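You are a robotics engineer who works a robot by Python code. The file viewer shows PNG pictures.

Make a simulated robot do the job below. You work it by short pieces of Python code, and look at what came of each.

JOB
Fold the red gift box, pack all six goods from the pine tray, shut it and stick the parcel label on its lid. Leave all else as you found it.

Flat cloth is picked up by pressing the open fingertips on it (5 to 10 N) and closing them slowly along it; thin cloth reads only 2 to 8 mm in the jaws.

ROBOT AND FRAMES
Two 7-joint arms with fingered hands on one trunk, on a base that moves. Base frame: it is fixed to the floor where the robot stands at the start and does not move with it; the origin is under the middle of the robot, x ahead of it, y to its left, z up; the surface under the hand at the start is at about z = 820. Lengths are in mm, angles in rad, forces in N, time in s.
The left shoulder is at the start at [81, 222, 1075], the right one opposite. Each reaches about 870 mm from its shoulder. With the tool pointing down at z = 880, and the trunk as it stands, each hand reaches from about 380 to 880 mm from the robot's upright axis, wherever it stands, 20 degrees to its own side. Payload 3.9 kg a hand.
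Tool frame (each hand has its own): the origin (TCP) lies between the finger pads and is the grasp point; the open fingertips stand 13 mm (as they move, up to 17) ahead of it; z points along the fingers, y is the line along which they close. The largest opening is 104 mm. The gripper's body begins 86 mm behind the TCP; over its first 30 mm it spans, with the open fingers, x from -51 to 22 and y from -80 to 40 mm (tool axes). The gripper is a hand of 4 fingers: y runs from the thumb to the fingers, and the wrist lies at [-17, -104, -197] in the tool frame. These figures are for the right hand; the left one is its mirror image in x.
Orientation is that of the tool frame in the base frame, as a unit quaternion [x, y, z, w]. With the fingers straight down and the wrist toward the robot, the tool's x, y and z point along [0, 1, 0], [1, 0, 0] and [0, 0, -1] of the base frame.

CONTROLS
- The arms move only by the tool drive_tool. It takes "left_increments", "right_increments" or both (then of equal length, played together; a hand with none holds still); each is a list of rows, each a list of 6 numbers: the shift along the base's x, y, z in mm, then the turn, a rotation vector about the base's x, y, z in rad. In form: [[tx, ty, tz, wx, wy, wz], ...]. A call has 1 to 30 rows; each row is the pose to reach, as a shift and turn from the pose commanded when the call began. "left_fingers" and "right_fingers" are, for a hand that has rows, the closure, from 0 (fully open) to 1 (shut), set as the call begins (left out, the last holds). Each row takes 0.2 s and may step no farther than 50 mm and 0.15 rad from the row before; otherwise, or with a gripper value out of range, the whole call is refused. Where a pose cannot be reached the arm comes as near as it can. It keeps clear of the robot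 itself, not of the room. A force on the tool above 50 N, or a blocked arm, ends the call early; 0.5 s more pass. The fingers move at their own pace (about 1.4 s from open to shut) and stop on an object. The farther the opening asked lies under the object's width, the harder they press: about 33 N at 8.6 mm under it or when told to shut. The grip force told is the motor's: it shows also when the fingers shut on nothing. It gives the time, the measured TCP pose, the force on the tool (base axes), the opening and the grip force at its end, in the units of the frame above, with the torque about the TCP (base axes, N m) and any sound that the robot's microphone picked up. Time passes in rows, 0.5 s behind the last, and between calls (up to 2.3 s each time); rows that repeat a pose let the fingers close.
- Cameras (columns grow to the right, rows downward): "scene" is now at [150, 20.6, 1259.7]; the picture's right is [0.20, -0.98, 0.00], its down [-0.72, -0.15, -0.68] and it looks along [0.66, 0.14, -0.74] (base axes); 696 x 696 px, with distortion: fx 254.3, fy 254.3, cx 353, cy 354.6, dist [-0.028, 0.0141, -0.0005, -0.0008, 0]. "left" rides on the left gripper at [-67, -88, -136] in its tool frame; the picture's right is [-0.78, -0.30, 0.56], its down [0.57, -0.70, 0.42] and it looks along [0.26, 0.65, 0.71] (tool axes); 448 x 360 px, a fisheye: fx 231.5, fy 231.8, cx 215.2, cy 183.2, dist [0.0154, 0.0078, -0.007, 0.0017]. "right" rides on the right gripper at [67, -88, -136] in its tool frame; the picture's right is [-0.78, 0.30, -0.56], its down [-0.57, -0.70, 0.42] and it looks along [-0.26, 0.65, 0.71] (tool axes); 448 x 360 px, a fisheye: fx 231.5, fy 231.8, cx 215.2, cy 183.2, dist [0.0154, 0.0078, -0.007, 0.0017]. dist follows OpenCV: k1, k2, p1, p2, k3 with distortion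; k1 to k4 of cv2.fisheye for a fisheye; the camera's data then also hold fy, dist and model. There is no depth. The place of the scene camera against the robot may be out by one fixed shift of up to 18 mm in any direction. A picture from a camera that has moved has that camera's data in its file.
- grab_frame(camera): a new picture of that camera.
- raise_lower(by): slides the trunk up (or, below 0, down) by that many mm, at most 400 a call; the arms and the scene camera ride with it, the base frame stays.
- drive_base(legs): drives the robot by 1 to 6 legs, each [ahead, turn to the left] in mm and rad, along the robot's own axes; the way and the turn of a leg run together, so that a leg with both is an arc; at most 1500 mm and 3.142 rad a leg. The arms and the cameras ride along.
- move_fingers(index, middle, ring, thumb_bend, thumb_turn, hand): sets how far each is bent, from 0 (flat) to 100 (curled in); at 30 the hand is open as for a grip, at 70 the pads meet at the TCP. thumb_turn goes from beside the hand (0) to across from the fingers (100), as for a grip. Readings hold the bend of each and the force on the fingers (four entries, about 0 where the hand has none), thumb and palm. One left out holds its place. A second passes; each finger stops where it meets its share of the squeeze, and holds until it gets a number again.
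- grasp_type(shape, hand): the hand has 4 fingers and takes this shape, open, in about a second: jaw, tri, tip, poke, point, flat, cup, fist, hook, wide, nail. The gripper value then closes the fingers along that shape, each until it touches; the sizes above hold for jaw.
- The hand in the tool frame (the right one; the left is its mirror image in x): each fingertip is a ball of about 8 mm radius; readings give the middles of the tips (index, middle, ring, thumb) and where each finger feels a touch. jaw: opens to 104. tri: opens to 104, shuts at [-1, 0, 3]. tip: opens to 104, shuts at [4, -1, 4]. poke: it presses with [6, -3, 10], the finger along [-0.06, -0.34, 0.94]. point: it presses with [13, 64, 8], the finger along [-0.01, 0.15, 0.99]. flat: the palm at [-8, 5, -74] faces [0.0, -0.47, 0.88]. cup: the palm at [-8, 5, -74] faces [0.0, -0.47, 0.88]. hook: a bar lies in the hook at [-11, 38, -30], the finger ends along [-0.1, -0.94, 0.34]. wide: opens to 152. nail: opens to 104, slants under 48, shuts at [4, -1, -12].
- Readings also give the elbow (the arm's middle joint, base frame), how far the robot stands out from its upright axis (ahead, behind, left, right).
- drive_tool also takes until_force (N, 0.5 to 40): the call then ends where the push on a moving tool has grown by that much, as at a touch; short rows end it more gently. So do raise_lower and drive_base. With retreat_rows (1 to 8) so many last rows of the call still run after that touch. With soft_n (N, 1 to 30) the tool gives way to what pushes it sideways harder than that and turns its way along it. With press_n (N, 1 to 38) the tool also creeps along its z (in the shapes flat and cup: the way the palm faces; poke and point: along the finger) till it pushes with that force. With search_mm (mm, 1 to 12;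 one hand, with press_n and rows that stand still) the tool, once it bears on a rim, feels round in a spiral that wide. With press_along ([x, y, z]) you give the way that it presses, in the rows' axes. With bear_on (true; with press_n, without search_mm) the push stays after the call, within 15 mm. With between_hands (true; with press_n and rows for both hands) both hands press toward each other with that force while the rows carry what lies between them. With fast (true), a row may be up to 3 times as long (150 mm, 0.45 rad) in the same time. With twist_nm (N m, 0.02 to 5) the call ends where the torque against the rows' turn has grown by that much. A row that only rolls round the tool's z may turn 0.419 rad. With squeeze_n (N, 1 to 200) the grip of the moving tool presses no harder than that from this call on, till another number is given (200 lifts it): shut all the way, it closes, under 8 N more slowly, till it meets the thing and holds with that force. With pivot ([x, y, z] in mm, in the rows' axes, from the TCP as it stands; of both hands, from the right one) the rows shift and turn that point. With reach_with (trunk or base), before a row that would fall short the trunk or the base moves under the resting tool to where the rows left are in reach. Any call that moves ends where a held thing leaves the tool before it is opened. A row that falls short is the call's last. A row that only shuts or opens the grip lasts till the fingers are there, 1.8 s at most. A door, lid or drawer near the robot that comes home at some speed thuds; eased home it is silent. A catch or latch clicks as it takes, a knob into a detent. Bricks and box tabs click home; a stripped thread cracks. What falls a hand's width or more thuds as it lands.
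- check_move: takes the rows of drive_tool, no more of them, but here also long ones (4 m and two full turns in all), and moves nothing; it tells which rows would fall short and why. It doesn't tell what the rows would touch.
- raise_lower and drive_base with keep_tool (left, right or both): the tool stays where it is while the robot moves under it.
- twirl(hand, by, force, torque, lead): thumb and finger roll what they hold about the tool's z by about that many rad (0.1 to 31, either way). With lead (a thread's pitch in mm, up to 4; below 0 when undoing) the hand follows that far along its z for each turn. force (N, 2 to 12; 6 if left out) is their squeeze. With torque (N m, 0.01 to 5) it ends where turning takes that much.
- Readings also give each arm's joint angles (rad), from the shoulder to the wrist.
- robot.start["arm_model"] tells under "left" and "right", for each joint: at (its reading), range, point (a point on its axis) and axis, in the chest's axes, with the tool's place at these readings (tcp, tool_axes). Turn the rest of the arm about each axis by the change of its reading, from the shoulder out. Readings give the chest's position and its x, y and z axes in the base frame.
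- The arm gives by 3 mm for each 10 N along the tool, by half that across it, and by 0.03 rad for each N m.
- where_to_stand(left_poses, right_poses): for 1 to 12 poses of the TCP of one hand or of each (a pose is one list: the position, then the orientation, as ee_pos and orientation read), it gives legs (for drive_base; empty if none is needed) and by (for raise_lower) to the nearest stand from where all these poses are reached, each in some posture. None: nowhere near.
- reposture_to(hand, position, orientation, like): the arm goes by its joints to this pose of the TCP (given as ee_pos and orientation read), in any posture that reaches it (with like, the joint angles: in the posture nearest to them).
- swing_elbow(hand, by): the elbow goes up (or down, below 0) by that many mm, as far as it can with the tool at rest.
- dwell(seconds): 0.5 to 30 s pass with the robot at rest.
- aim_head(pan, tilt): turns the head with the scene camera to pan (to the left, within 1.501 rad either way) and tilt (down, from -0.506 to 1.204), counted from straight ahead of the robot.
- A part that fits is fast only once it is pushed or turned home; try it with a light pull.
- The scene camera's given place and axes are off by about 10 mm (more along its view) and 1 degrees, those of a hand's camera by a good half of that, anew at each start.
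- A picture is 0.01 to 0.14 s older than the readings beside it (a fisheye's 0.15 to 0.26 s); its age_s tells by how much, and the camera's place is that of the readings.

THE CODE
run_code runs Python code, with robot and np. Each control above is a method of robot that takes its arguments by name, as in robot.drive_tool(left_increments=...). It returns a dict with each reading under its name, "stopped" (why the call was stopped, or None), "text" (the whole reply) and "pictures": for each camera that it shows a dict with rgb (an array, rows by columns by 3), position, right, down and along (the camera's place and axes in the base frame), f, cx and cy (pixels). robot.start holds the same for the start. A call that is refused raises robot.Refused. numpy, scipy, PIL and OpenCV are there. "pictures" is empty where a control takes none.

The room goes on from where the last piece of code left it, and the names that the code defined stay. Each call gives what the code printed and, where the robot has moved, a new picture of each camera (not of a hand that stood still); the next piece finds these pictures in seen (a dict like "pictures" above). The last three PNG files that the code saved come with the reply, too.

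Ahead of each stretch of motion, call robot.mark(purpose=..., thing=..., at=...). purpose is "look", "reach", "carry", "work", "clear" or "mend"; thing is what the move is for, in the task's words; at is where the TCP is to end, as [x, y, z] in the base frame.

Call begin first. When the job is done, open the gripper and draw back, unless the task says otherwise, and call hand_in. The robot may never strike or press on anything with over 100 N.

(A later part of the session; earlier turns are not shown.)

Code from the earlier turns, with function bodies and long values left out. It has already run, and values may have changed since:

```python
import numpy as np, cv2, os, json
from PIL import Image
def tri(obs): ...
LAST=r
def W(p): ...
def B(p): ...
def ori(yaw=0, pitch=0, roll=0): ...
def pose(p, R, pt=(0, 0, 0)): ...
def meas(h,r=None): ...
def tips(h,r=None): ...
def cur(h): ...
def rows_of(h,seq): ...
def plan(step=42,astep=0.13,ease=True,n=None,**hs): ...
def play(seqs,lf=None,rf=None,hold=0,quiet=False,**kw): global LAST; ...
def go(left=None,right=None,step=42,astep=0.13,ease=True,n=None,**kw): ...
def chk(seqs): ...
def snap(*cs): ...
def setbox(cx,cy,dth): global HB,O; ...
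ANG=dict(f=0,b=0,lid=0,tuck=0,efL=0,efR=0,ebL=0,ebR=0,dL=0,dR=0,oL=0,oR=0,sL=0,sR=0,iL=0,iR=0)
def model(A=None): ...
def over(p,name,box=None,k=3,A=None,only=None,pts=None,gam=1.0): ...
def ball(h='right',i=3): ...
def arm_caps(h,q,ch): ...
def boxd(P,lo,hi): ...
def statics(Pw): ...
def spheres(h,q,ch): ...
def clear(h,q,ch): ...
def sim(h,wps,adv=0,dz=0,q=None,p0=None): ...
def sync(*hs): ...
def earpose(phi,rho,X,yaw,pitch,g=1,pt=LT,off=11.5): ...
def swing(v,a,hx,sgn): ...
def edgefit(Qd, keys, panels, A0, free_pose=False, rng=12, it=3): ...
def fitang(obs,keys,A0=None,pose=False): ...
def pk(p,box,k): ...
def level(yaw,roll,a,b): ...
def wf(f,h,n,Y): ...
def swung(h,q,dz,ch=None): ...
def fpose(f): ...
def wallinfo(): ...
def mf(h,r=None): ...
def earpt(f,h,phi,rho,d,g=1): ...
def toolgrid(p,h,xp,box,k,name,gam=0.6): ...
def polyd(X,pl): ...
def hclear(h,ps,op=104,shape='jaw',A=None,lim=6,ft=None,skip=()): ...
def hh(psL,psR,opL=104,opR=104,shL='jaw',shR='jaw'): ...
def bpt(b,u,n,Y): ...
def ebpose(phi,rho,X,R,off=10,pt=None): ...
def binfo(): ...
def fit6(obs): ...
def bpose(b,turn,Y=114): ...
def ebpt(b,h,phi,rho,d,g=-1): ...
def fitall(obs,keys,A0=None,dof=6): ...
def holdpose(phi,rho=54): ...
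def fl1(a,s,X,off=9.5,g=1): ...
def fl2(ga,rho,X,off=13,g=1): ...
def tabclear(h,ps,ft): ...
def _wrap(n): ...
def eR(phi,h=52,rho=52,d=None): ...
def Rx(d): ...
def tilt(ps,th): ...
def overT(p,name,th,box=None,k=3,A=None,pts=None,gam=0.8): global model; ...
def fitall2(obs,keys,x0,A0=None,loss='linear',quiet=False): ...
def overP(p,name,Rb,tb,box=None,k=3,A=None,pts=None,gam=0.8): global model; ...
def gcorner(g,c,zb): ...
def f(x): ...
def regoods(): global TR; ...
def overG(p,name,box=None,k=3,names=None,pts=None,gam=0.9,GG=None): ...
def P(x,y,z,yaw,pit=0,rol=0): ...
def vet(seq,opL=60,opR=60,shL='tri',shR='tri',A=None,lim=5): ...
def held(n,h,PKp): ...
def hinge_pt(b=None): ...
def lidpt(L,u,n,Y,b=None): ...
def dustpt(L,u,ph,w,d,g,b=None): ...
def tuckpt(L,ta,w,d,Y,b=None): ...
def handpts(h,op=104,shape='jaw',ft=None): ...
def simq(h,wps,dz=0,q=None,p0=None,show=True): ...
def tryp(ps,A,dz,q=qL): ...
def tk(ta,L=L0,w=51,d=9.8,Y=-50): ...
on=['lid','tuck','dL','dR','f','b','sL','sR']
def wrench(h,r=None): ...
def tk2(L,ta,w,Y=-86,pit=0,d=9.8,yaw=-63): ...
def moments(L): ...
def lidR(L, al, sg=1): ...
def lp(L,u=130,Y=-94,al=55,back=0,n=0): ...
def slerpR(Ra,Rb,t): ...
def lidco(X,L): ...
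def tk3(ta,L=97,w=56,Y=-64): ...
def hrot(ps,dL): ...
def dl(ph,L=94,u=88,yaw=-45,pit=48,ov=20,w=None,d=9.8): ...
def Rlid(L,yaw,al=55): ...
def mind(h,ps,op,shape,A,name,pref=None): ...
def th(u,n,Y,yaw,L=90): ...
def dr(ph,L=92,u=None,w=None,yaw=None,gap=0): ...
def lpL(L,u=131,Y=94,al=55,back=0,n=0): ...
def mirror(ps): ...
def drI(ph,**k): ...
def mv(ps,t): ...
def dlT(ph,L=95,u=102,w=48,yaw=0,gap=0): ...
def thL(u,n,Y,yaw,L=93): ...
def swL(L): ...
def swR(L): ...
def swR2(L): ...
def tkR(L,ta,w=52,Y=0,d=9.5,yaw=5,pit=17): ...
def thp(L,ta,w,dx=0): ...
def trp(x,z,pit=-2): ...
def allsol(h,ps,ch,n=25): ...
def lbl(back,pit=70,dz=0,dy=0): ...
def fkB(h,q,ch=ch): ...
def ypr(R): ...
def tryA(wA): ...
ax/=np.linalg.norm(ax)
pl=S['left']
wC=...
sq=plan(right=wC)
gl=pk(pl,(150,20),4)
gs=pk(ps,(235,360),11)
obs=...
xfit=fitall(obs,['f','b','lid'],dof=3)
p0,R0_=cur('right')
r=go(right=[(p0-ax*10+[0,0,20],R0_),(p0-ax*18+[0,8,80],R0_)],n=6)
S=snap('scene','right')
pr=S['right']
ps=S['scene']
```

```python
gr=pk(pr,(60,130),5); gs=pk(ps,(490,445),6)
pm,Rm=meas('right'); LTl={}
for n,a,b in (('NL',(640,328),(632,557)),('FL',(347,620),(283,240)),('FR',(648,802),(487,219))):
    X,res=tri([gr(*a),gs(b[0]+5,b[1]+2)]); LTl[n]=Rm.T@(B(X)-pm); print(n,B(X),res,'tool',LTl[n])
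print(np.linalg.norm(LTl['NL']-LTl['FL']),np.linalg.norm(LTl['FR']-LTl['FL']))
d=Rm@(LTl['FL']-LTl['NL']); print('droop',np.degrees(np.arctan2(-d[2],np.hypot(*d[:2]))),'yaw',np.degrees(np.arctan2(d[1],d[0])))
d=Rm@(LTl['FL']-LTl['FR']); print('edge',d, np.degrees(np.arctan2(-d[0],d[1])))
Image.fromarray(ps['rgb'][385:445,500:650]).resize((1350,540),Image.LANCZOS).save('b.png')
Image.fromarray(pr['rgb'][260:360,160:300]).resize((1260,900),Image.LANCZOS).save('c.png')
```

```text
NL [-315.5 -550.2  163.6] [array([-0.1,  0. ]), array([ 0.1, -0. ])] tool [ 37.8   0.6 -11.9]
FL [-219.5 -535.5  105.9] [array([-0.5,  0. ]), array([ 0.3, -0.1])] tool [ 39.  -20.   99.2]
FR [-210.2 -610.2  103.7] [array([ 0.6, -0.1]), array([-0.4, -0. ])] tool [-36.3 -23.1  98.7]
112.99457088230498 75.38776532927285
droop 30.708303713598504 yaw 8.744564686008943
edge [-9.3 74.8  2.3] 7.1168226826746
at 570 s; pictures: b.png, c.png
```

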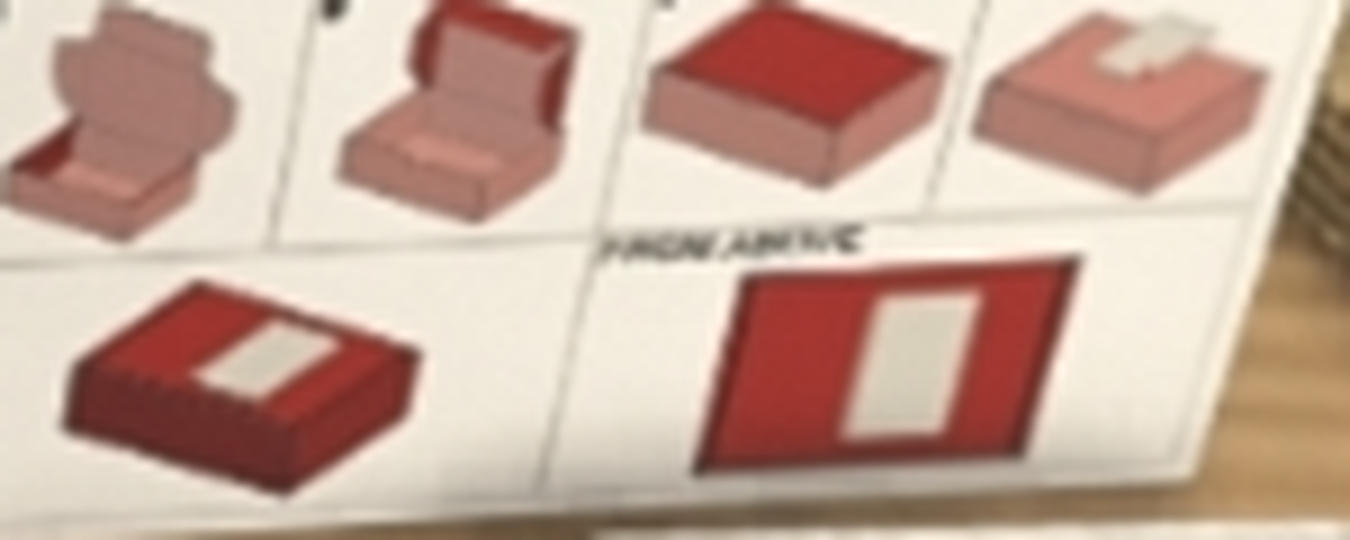

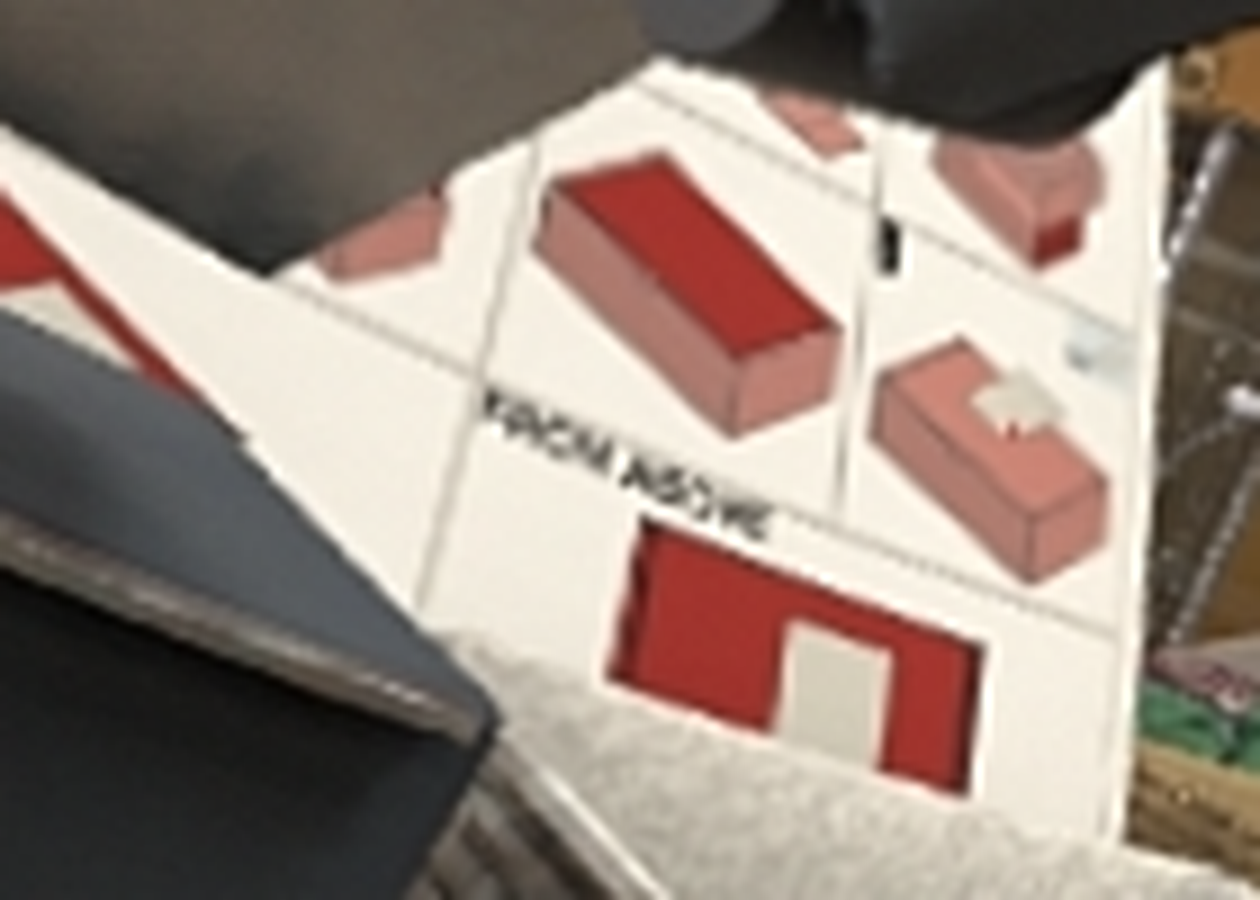

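```python
ANG.update(f=85.1,b=88.8,lid=93.5)
setbox(*xfit[:3]); regoods()
FE=(LTl['FL']+LTl['FR'])/2; print(FE, cur('right')[0], cur('left')[0])
M=model(); print(M['lid'])
YL=-19; PR=62
Rp=ori(0,PR,0)
hov=pose([54,YL,90],Rp,FE); print(hov[0])
p0,R0_=cur('right')
wC=[P(-295,-430,195,8,68),P(-175,-165,190,4,PR),(hov[0]+[-22,-14,16],Rp),hov]
qe=simq('right',wC+[P(-42,YL,102,0,PR)])
LIM=np.array([-0.5,59.7,3.5])  # between left index and middle tips
for yw in (-70,-80,-90):
    Rl=ori(yw,-7,0); pl0,Rl0=cur('left')
    wLh=[(pl0+[6,0,45],Rl0),pose([62,25,135],ori((yw-55)/2,-4,-5),LIM),pose([42,YL,135],Rl,LIM)]
    simq('left',wLh+[pose([36,YL,85],Rl,LIM),pose([-40,YL,82],Rl,LIM)]); print(hh(pose([36,YL,85],Rl,LIM),P(-42,YL,102,0,PR),104,30,'jaw','tri'))
```

```text
box now [-76.3 171.9   0. ] 4.046449603882898
[  1.4 -21.5  99. ] [-325.6 -571.2  159.7] [ 75.9 103.9  60.9]
[[  81.5 -113.    76. ]
 [ -72.3 -113.    69.8]
 [ -72.3  113.    69.8]
 [  81.5  113.    76. ]]
[-23.3 -20.4 155.5]
right [-295. -430.  195.] err 0.1/0.1 q [-1.13, -0.01, 0.05, 2.09, -0.47, 0.98, 0.61] elb [-758. -300.  336.] {}
right [-175. -165.  190.] err 0.0/7.3 q [-1.1, -0.3, -0.77, 2.04, -0.48, 0.48, -0.18] elb [-712. -205.  329.] {}
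right [-45. -34. 171.] err 0.1/0.2 q [-0.4, -0.38, -0.76, 1.69, 0.84, 0.5, -1.41] elb [-570. -218.  236.] {}
right [-23. -20. 155.] err 0.0/0.0 q [-0.25, -0.38, -0.72, 1.55, 0.91, 0.58, -1.4] elb [-536. -222.  228.] {'goods': (54, 'wrist')}
right [-42. -19. 102.] err 0.0/0.0 q [-0.19, -0.31, -0.76, 1.4, 0.89, 0.74, -1.26] elb [-525. -241.  219.] {'goods': (1, 'wrist'), 'table': (43, 'wrist')}
left [ 82. 104. 106.] err 0.0/0.0 q [0.78, 0.72, -0.64, 0.7, -1.39, 1.18, 2.0] elb [-267.  239.  355.] {}
left [ 36.  78. 143.] err 0.0/0.0 q [0.69, 0.9, -0.67, 1.17, -1.5, 1.15, 2.19] elb [-299.  285.  366.] {}
left [ 22.  36. 146.] err 0.0/0.0 q [0.72, 0.89, -0.73, 1.29, -1.6, 1.15, 2.22] elb [-290.  279.  369.] {}
left [16. 36. 96.] err 0.0/0.0 q [0.67, 0.84, -0.76, 1.23, -1.62, 1.07, 2.16] elb [-297.  271.  350.] {}
left [-60.  36.  93.] err 0.0/0.0 q [0.5, 1.0, -0.74, 1.56, -1.66, 1.0, 2.3] elb [-346.  314.  354.] {}
(35, 'idx1', 'idxT')
left [ 82. 104. 106.] err 0.0/0.0 q [0.78, 0.72, -0.64, 0.7, -1.39, 1.18, 2.0] elb [-267.  239.  355.] {}
left [ 40.  80. 143.] err 0.0/0.0 q [0.72, 0.87, -0.68, 1.09, -1.48, 1.21, 2.07] elb [-289.  276.  367.] {}
left [ 32.  39. 146.] err 0.0/0.0 q [0.78, 0.83, -0.74, 1.16, -1.55, 1.24, 1.99] elb [-276.  263.  370.] {}
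left [26. 39. 96.] err 0.0/0.0 q [0.73, 0.78, -0.76, 1.1, -1.57, 1.17, 1.92] elb [-282.  255.  351.] {}
left [-50.  39.  93.] err 0.0/0.0 q [0.54, 0.95, -0.74, 1.46, -1.59, 1.1, 2.07] elb [-333.  302.  350.] {}
(35, 'idx1', 'idxT')
left [ 82. 104. 106.] err 0.0/0.0 q [0.78, 0.72, -0.64, 0.7, -1.39, 1.18, 2.0] elb [-267.  239.  355.] {}
left [ 45.  82. 143.] err 0.0/0.0 q [0.76, 0.84, -0.69, 1.01, -1.46, 1.27, 1.96] elb [-279.  266.  368.] {}
left [ 42.  40. 146.] err 0.0/0.0 q [0.84, 0.77, -0.76, 1.02, -1.52, 1.33, 1.77] elb [-259.  244.  373.] {}
left [36. 40. 96.] err 0.0/0.0 q [0.79, 0.72, -0.78, 0.95, -1.53, 1.26, 1.7] elb [-265.  236.  354.] {}
left [-40.  40.  93.] err 0.0/0.0 q [0.6, 0.89, -0.75, 1.35, -1.55, 1.19, 1.87] elb [-317.  288.  347.] {}
(35, 'idx1', 'idxT')
at 570 s; pictures: none, as the robot has not moved
```

```python
ft=np.array(LAST['left_fingertips']); print(ft)
lz=lambda X:77.3+(X-81.5)*0.040
for ro in (-8,-6,-4,0,4,6):
    R_=ori(-90,-7,ro); t=pose([36,YL,85],R_,LIM)[0]+ft@R_.T; print(ro,(t[:,2]-8-lz(t[:,0])).round(1),t[:,0].round())
```

```text
[[-12.2  59.2   3. ]
 [ 11.2  59.9   4.6]
 [ 35.4  61.3   0.1]
 [  0.1 -59.8   1. ]]
-8 [ 4.2 -1.7 -1.8 18.2] [24. 47. 72. 39.]
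-6 [ 3.8 -1.3 -0.5 18.3] [24. 48. 72. 38.]
-4 [ 3.4 -0.9  0.7 18.4] [24. 48. 72. 38.]
0 [ 2.5 -0.1  3.3 18.5] [24. 48. 72. 37.]
4 [ 1.7  0.8  5.8 18.6] [24. 48. 72. 35.]
6 [ 1.3  1.2  7.  18.6] [24. 48. 71. 35.]
at 570 s; pictures: none, as the robot has not moved
```

```python
Rl=ori(-90,-7,5.5); pl0,Rl0=cur('left')
wLh=[(pl0+[6,0,45],Rl0),pose([66,20,138],ori(-72,-4,-3),LIM),pose([46,YL,138],Rl,LIM)]
sq=plan(left=wLh,right=wC); print(len(sq['right']))
print(min((hh(a,b,104,5,'jaw','tri'),i) for i,(a,b) in enumerate(zip(sq['left'],sq['right']))))
print([ (b[0]+b[1]@FE).round().tolist() for b in sq['right'][-8:]])
rc=robot.check_move(**{h+'_increments':rows_of(h,s) for h,s in sq.items()}); print(rc['text'])
if 'every row is in reach' in rc['text']:
    robot.mark(purpose='carry',thing='parcel label',at=W(np.array([-42,YL,102.])).tolist())
    r=play(sq); print(r['right_joint angles'],r['left_joint angles'])
    S=snap(); pr=S['right']; ps=S['scene']; pl=S['left']
    TG=[[x,y,lz(x)] for x in (54,-60) for y in (YL-38,YL+38)]
    over(pr,'r.png',box=(0,100,330,360),k=4,only=['lid'],pts=TG,gam=0.8)
    over(ps,'s.png',box=(235,330,385,470),k=8,only=['lid'],pts=TG)
    over(pl,'l.png',k=3,only=['lid'],pts=TG)
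```

```text
17
((27, 'idx1', 'idx2'), 16)
[[-115.0, -197.0, 127.0], [-99.0, -161.0, 125.0], [-71.0, -132.0, 121.0], [-42.0, -104.0, 117.0], [-13.0, -77.0, 112.0], [16.0, -48.0, 108.0], [41.0, -28.0, 100.0], [54.0, -19.0, 90.0]]
every row is in reach
left fingertips at the last pose, as now bent (base frame): [[910.0, 430.0, 956.0], [932.0, 423.0, 957.0], [955.0, 416.0, 963.0], [954.0, 540.0, 974.0]]
right fingertips at the last pose, as now bent (base frame): [[865.0, 451.0, 979.0], [859.0, 434.0, 978.0], [792.0, 434.0, 1002.0], [856.0, 446.0, 968.0]]
   right_touch [[7.5, 0.1, 3.3], [-10.8, -0.9, 3.4], None, [-0.6, -1.1, 2.7]]
   left joints allow a turn about the tool's z of [5.236, -0.873]
   right joints allow a turn about the tool's z of [0.175, -1.222]
t=578.4 left: tcp [ 44.5  36.8 146.3] dev [-1.  -3.  -2.4] F [0.  0.  0.4] w 96.7 ff [0.1, 0.0, 0.0, 0.0, 0.0, 0.0] elb [-270.8  254.2  374.3]
t=578.4 right: tcp [-22.7 -18.9 156.4] dev [0.5 1.4 0.9] F [-0.3 -0.5  0.5] w 0.1 ff [5.1, 3.7, 0.0, 0.1, 8.3, 0.1] elb [-452.4 -319.2  206. ]
[0.12, -0.016, -0.951, 1.618, 1.548, 0.96, -1.613] [0.803, 0.81, -0.75, 1.121, -1.536, 1.244, 1.775]
at 579 s; pictures: scene, right, left, r.png, s.png, l.png
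```

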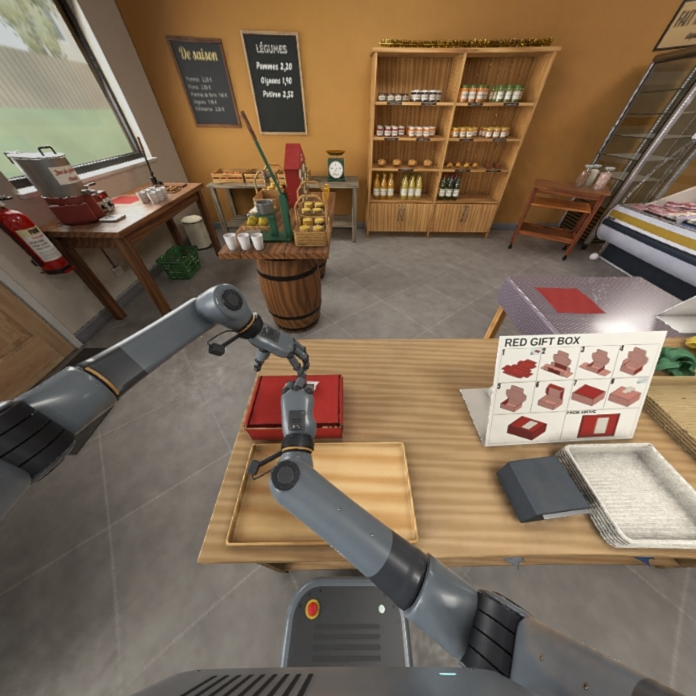

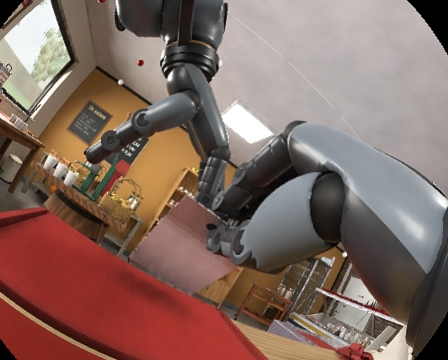

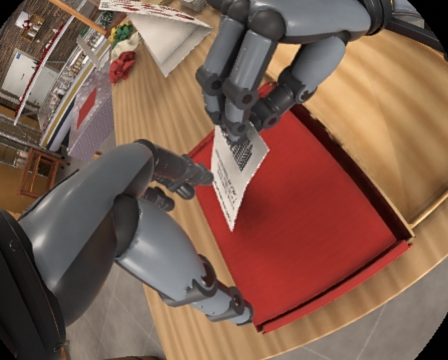

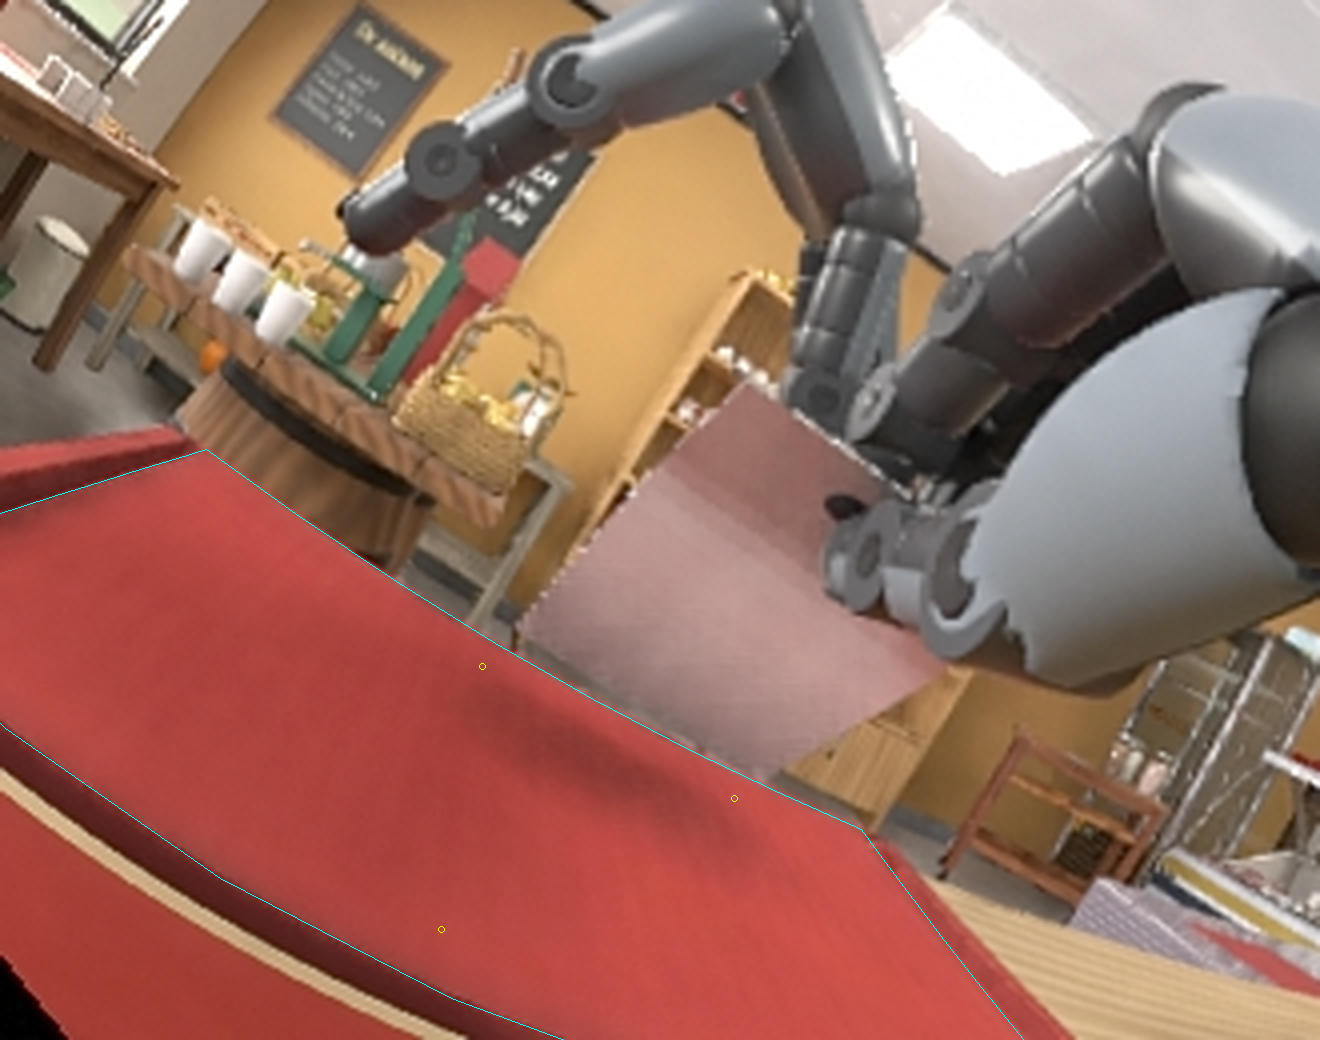

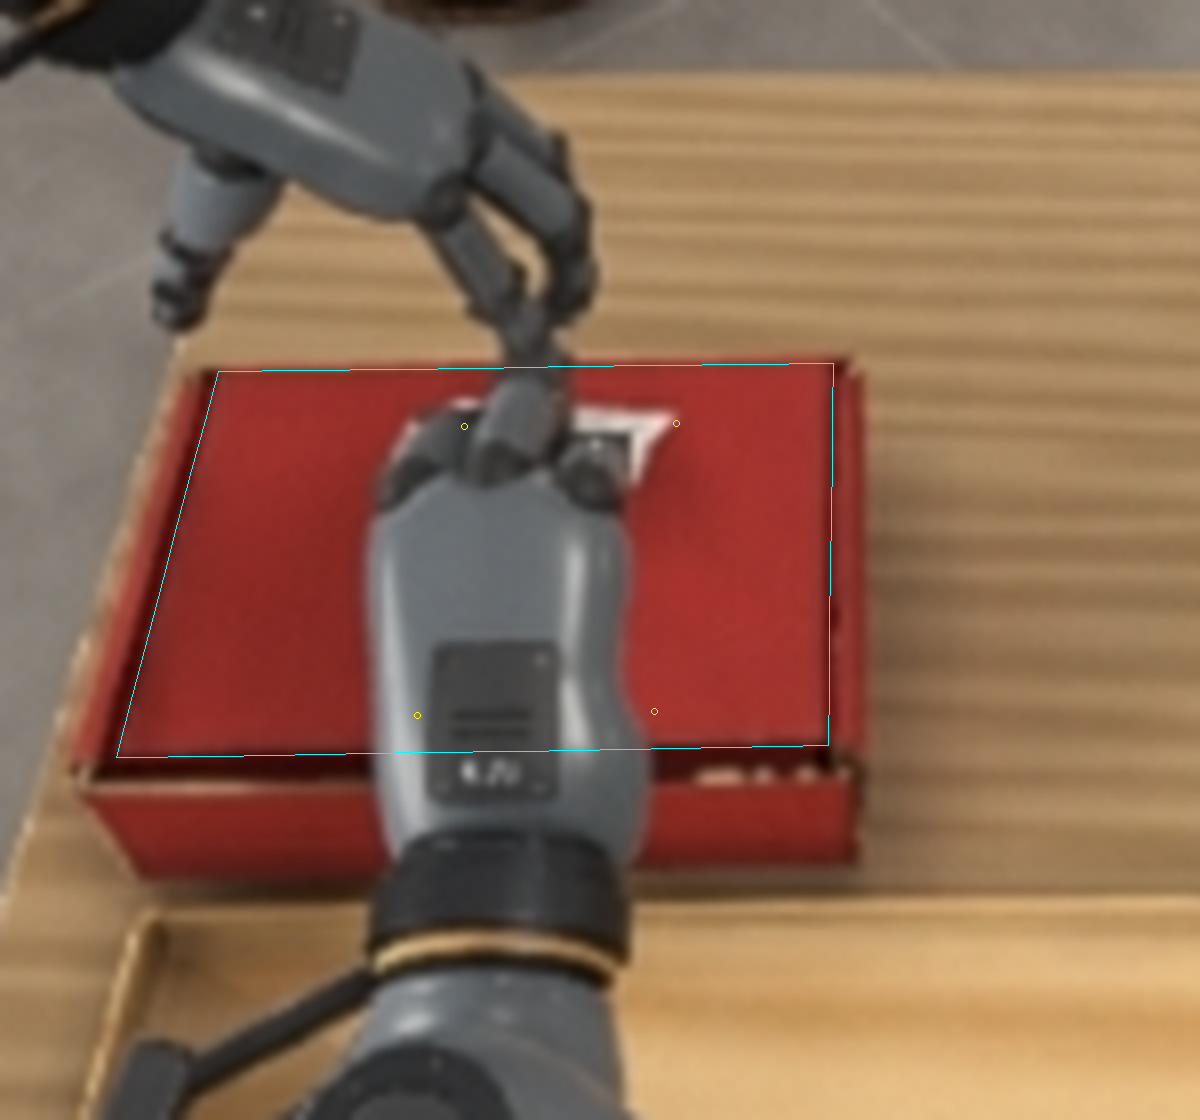

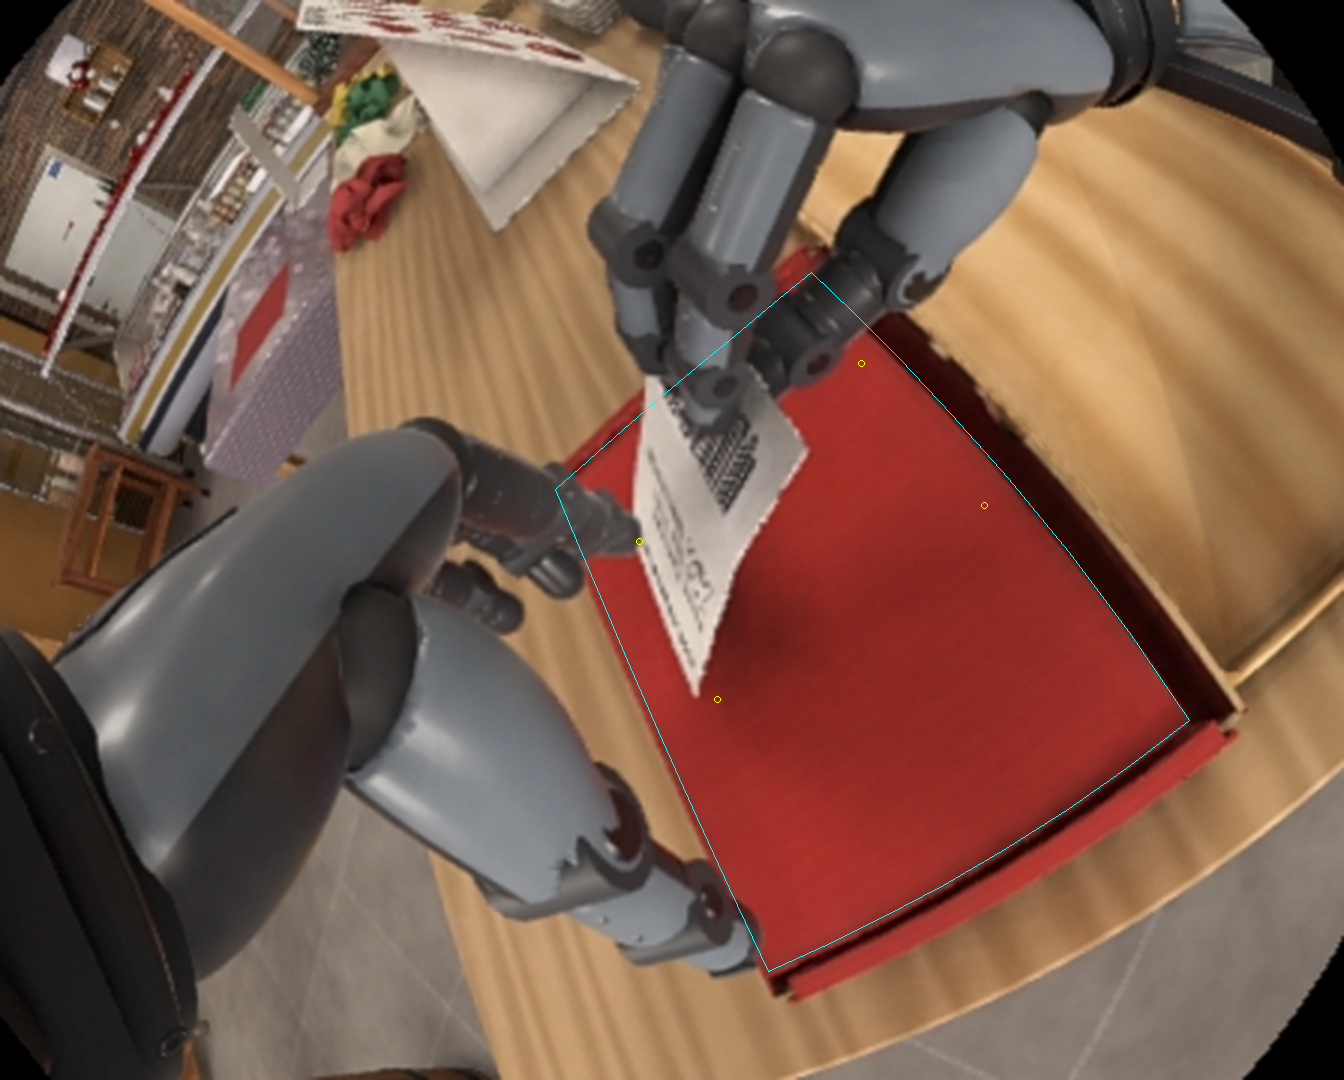

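```python
gl=pk(pl,(0,0),3); gr=pk(pr,(0,100),4); gs=pk(ps,(235,330),8)
for n,o in (('FL',[gl(697,695),gr(520,630)]),('FR',[gr(765,782),gs(678,415)]),('NL',[gl(807,452),gr(748,380)]),('kink',[gl(748,552),gr(655,462)])):
    X,res=tri(o); print(n,B(X),res)
for z in (104,100,96): print(z,hclear('right',P(-42,YL,z,0,PR),0,'tri',lim=15))
print(LAST['right_bend'],LAST['right_fingertips'])
```

```text
FL [55.  16.9 88.7] [array([-0.8, -1.1]), array([-1.4, -0.2])]
FR [ 49.6 -59.3  85.9] [array([-0.4, -0.7]), array([0.2, 0.2])]
NL [-30.1  17.6 162.8] [array([-0.7, -1.4]), array([-1.6, -0. ])]
kink [ -1.3  18.  143.8] [array([-0.2, -0.3]), array([-0.3, -0. ])]
104 {'th1-f': 10, 'th2-f': 8, 'th3-f': 15, 'th2-lid': 10, 'th3-lid': 11, 'thT-lid': 14, 'th2-tuck': 11, 'th3-tuck': 12}
100 {'th1-f': 7, 'th2-f': 4, 'th3-f': 12, 'th2-lid': 6, 'th3-lid': 7, 'thT-lid': 10, 'th2-tuck': 7, 'th3-tuck': 8}
96 {'th1-f': 4, 'th2-f': 0, 'th3-f': 11, 'th2-lid': 2, 'th3-lid': 3, 'thT-lid': 6, 'th2-tuck': 3, 'th3-tuck': 4}
[71.0, 71.0, 100.0, 70.0, 100.0] [[6.9, 5.7, 3.6], [-11.4, 4.6, 4.3], [-30.6, -3.0, -65.4], [0.4, -6.7, 1.9]]
at 579 s; pictures: none, as the robot has not moved
```

```python
y=cur('right')[0][1]+0.5
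wR=[P(-23,y,143,0,PR),P(-35.5,y,122,0,PR),P(-42.5,y,101,0,PR)]
biasL=np.array([-1,-3,-2.4])
wl=[pose(np.array([40,YL,102])-biasL,Rl,LIM)]
sq=plan(left=wl,right=wR,n=8)
print([(b[0].round().tolist(),(a[0]+a[1]@LIM).round().tolist()) for a,b in zip(sq['left'],sq['right'])])
r=play(sq)
S=snap(); pr=S['right']; ps=S['scene']; pl=S['left']
over(pr,'r.png',box=(0,100,330,360),k=4,only=['lid'],pts=TG,gam=0.8)
over(ps,'s.png',box=(235,330,385,470),k=8,only=['lid'],pts=TG)
over(pl,'l.png',k=3,only=['lid'],pts=TG)
```

```text
[([-23.0, -20.0, 151.0], [46.0, -19.0, 135.0]), ([-24.0, -20.0, 142.0], [45.0, -18.0, 130.0]), ([-28.0, -20.0, 135.0], [44.0, -18.0, 126.0]), ([-32.0, -20.0, 127.0], [43.0, -17.0, 121.0]), ([-36.0, -20.0, 119.0], [43.0, -17.0, 116.0]), ([-39.0, -20.0, 112.0], [42.0, -17.0, 111.0]), ([-41.0, -20.0, 105.0], [41.0, -16.0, 106.0]), ([-42.0, -20.0, 101.0], [41.0, -16.0, 104.0])]
   right_touch [[7.9, -0.2, 1.9], [-11.0, -1.2, 2.9], None, [0.3, -1.0, 1.3]]
   left joints allow a turn about the tool's z of [5.236, -0.873]
   right joints allow a turn about the tool's z of [0.175, -1.396]
t=583.2 left: tcp [ 40.4  40.7 112.7] dev [-0.1 -2.1 -2.4] F [-0.4 -0.4  0.6] w 96.7 ff [0.0, 0.0, 0.0, 0.0, 0.1, 0.1] elb [-276.7  253.1  358.6]
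t=583.2 right: tcp [-42.  -22.5  99.9] dev [ 0.5 -2.7 -1.1] F [-0.   0.7  0. ] w 0.1 ff [5.9, 3.8, 0.0, 0.0, 8.9, 0.1] elb [-455.8 -318.3  201.2]
at 584 s; pictures: scene, right, left, r.png, s.png, l.png
```

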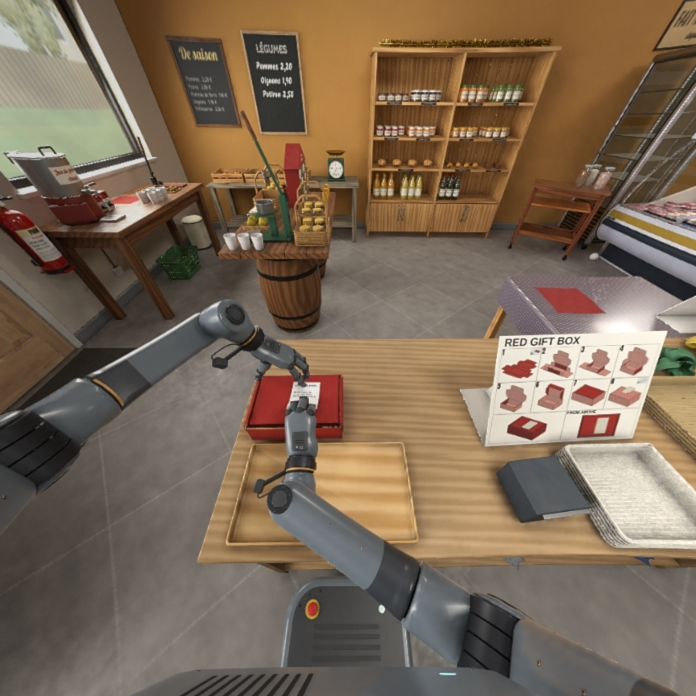

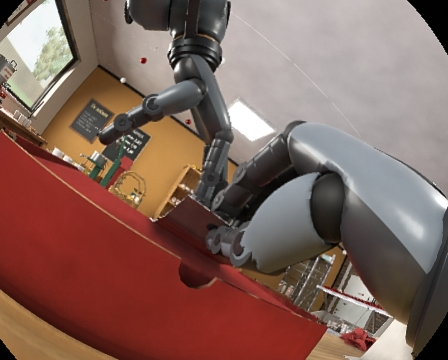

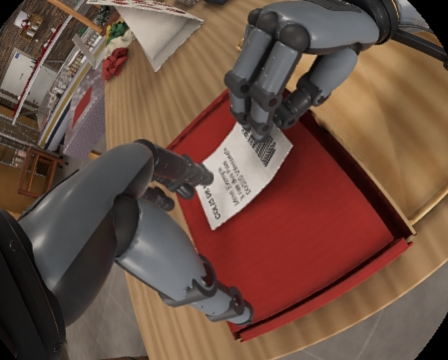

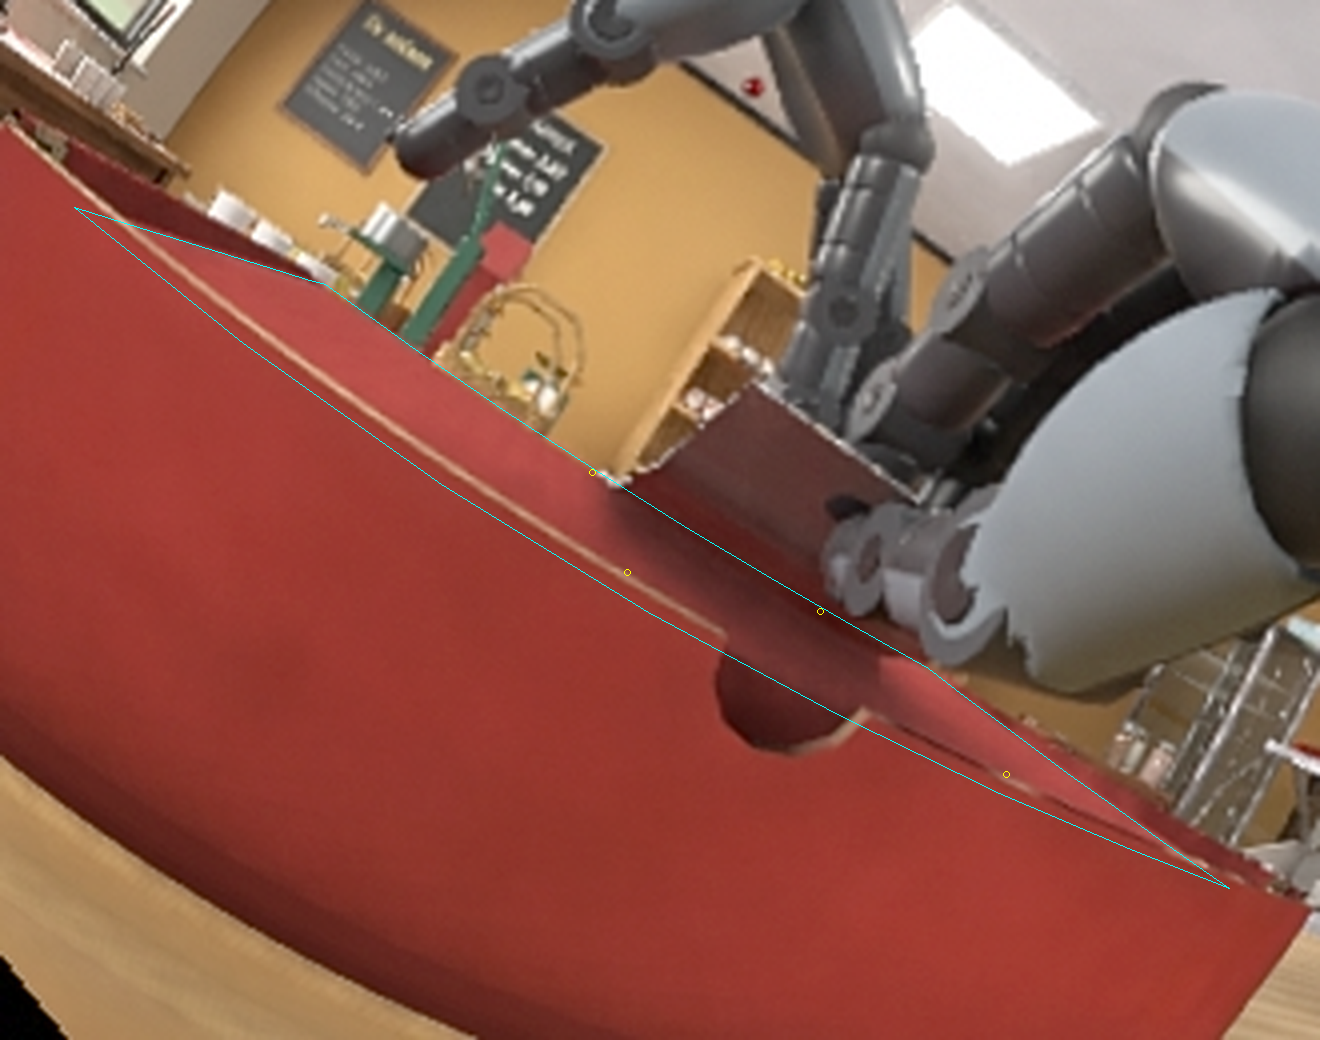

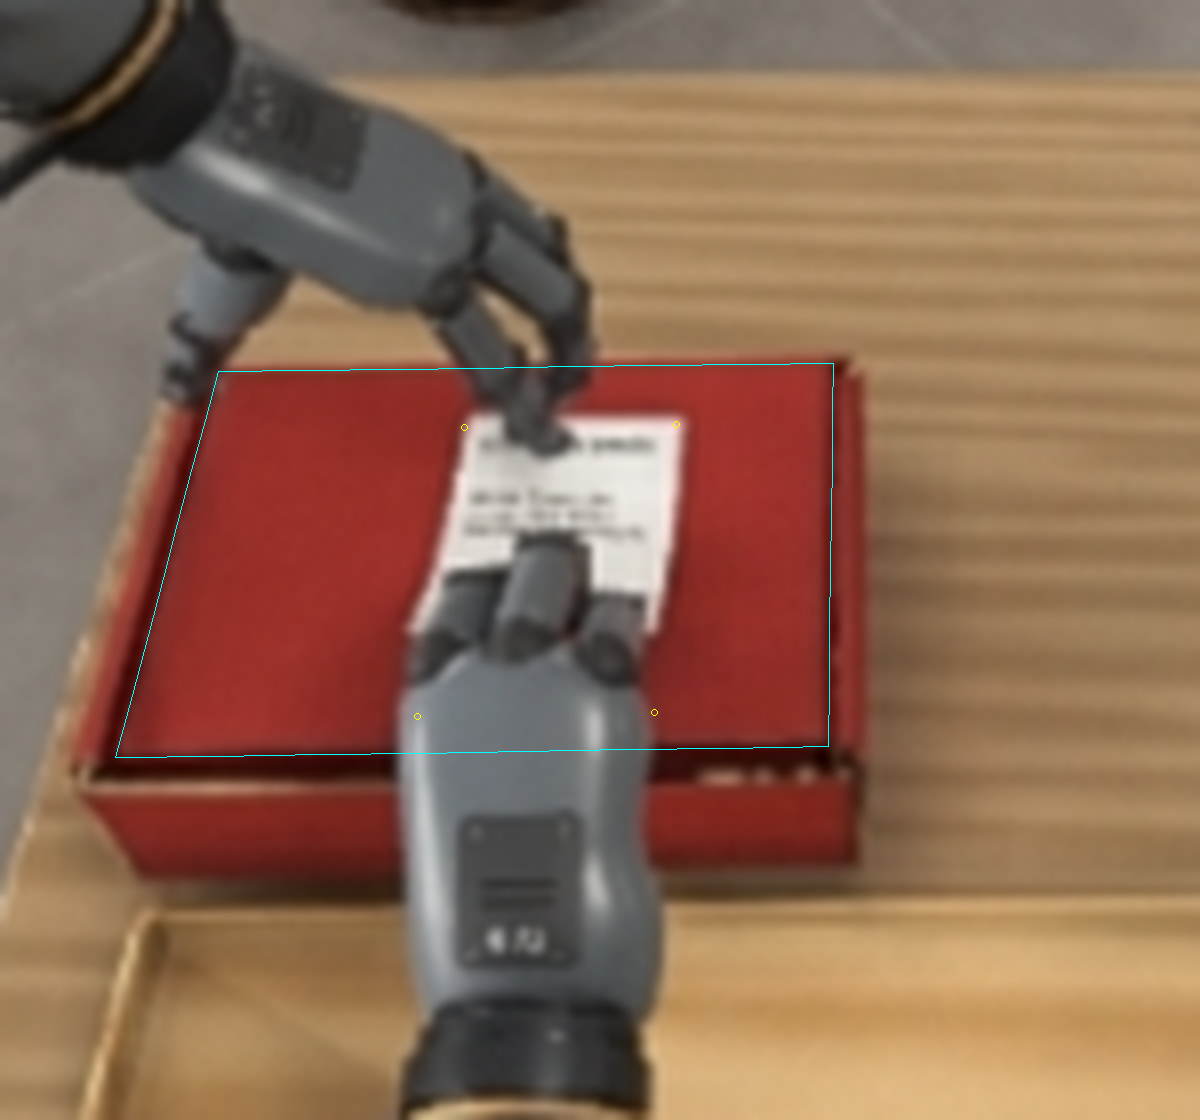

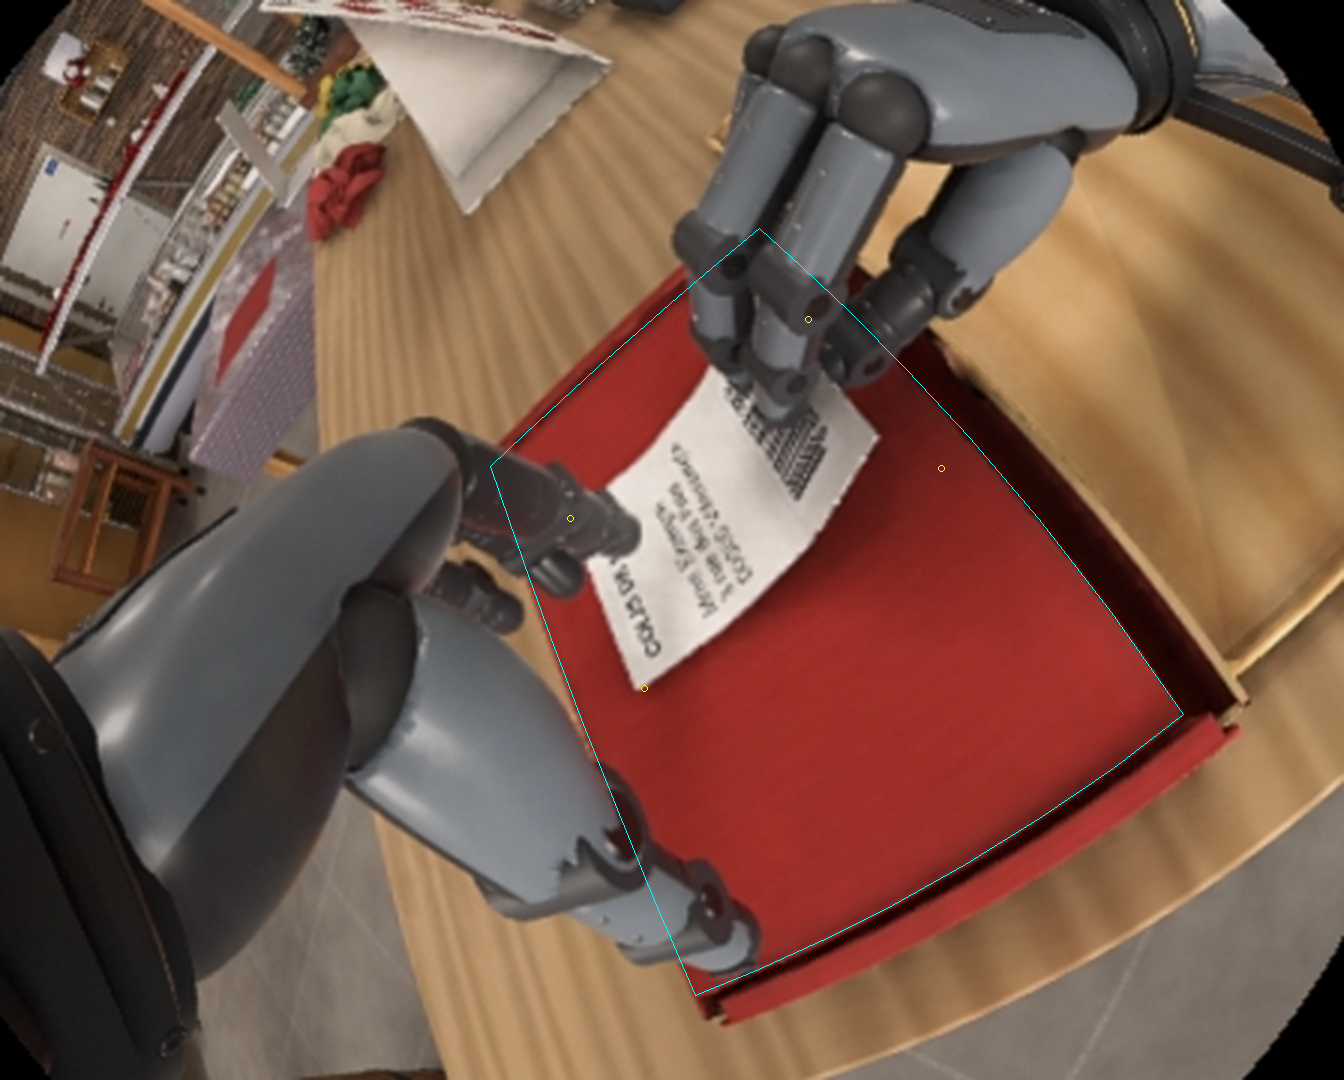

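```python
biasL=np.array([0,-2.1,-2.4])
tg=pose(np.array([37,YL-2,79])-biasL,Rl,LIM)
robot.mark(purpose='work',thing='parcel label',at=W(pose([37,YL-2,83],Rl,LIM)[0]).tolist())
r=go(left=[pose(np.array([37,YL-2,88])-biasL,Rl,LIM),tg],n=5,until_force=5)
print(tips('left'))
S=snap(); pr=S['right']; ps=S['scene']; pl=S['left']
over(pr,'r.png',box=(60,130,300,330),k=5,only=[],pts=TG,gam=0.8)
over(pl,'l.png',box=(100,60,420,350),k=4,only=['lid'],pts=TG)
```

```text
STOPPED: stopped in row 5 (left hand): the force on the tool changed by as much as was asked; the commanded pose now lies on the row's line, as far along as the tool got
   left_touch [None, [6.5, 63.0, 12.4], None, None]
   right_touch [[8.3, 0.6, 3.6], [-11.4, -0.8, 3.1], None, [-0.1, -0.9, 2.4]]
   left joints allow a turn about the tool's z of [1.571, -0.873]
   stopped in row 5 (left hand) the force on the tool changed by as much as was asked; the commanded pose now lies on the row's line, as far along as the tool got
t=586.4 left: tcp [34.6 38.4 95.1] dev [0. 0. 0.] F [0.3 0.1 2.5] w 96.8 ff [0.0, 2.2, 0.0, 0.1, 0.0, 0.0] elb [-280.9  255.   351.5]
[[ 23.2 -20.   84. ]
 [ 46.6 -20.6  84.7]
 [ 70.3 -22.7  91.3]
 [ 34.4  97.9 101.1]]
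at 587 s; pictures: scene, left, r.png, l.png
```

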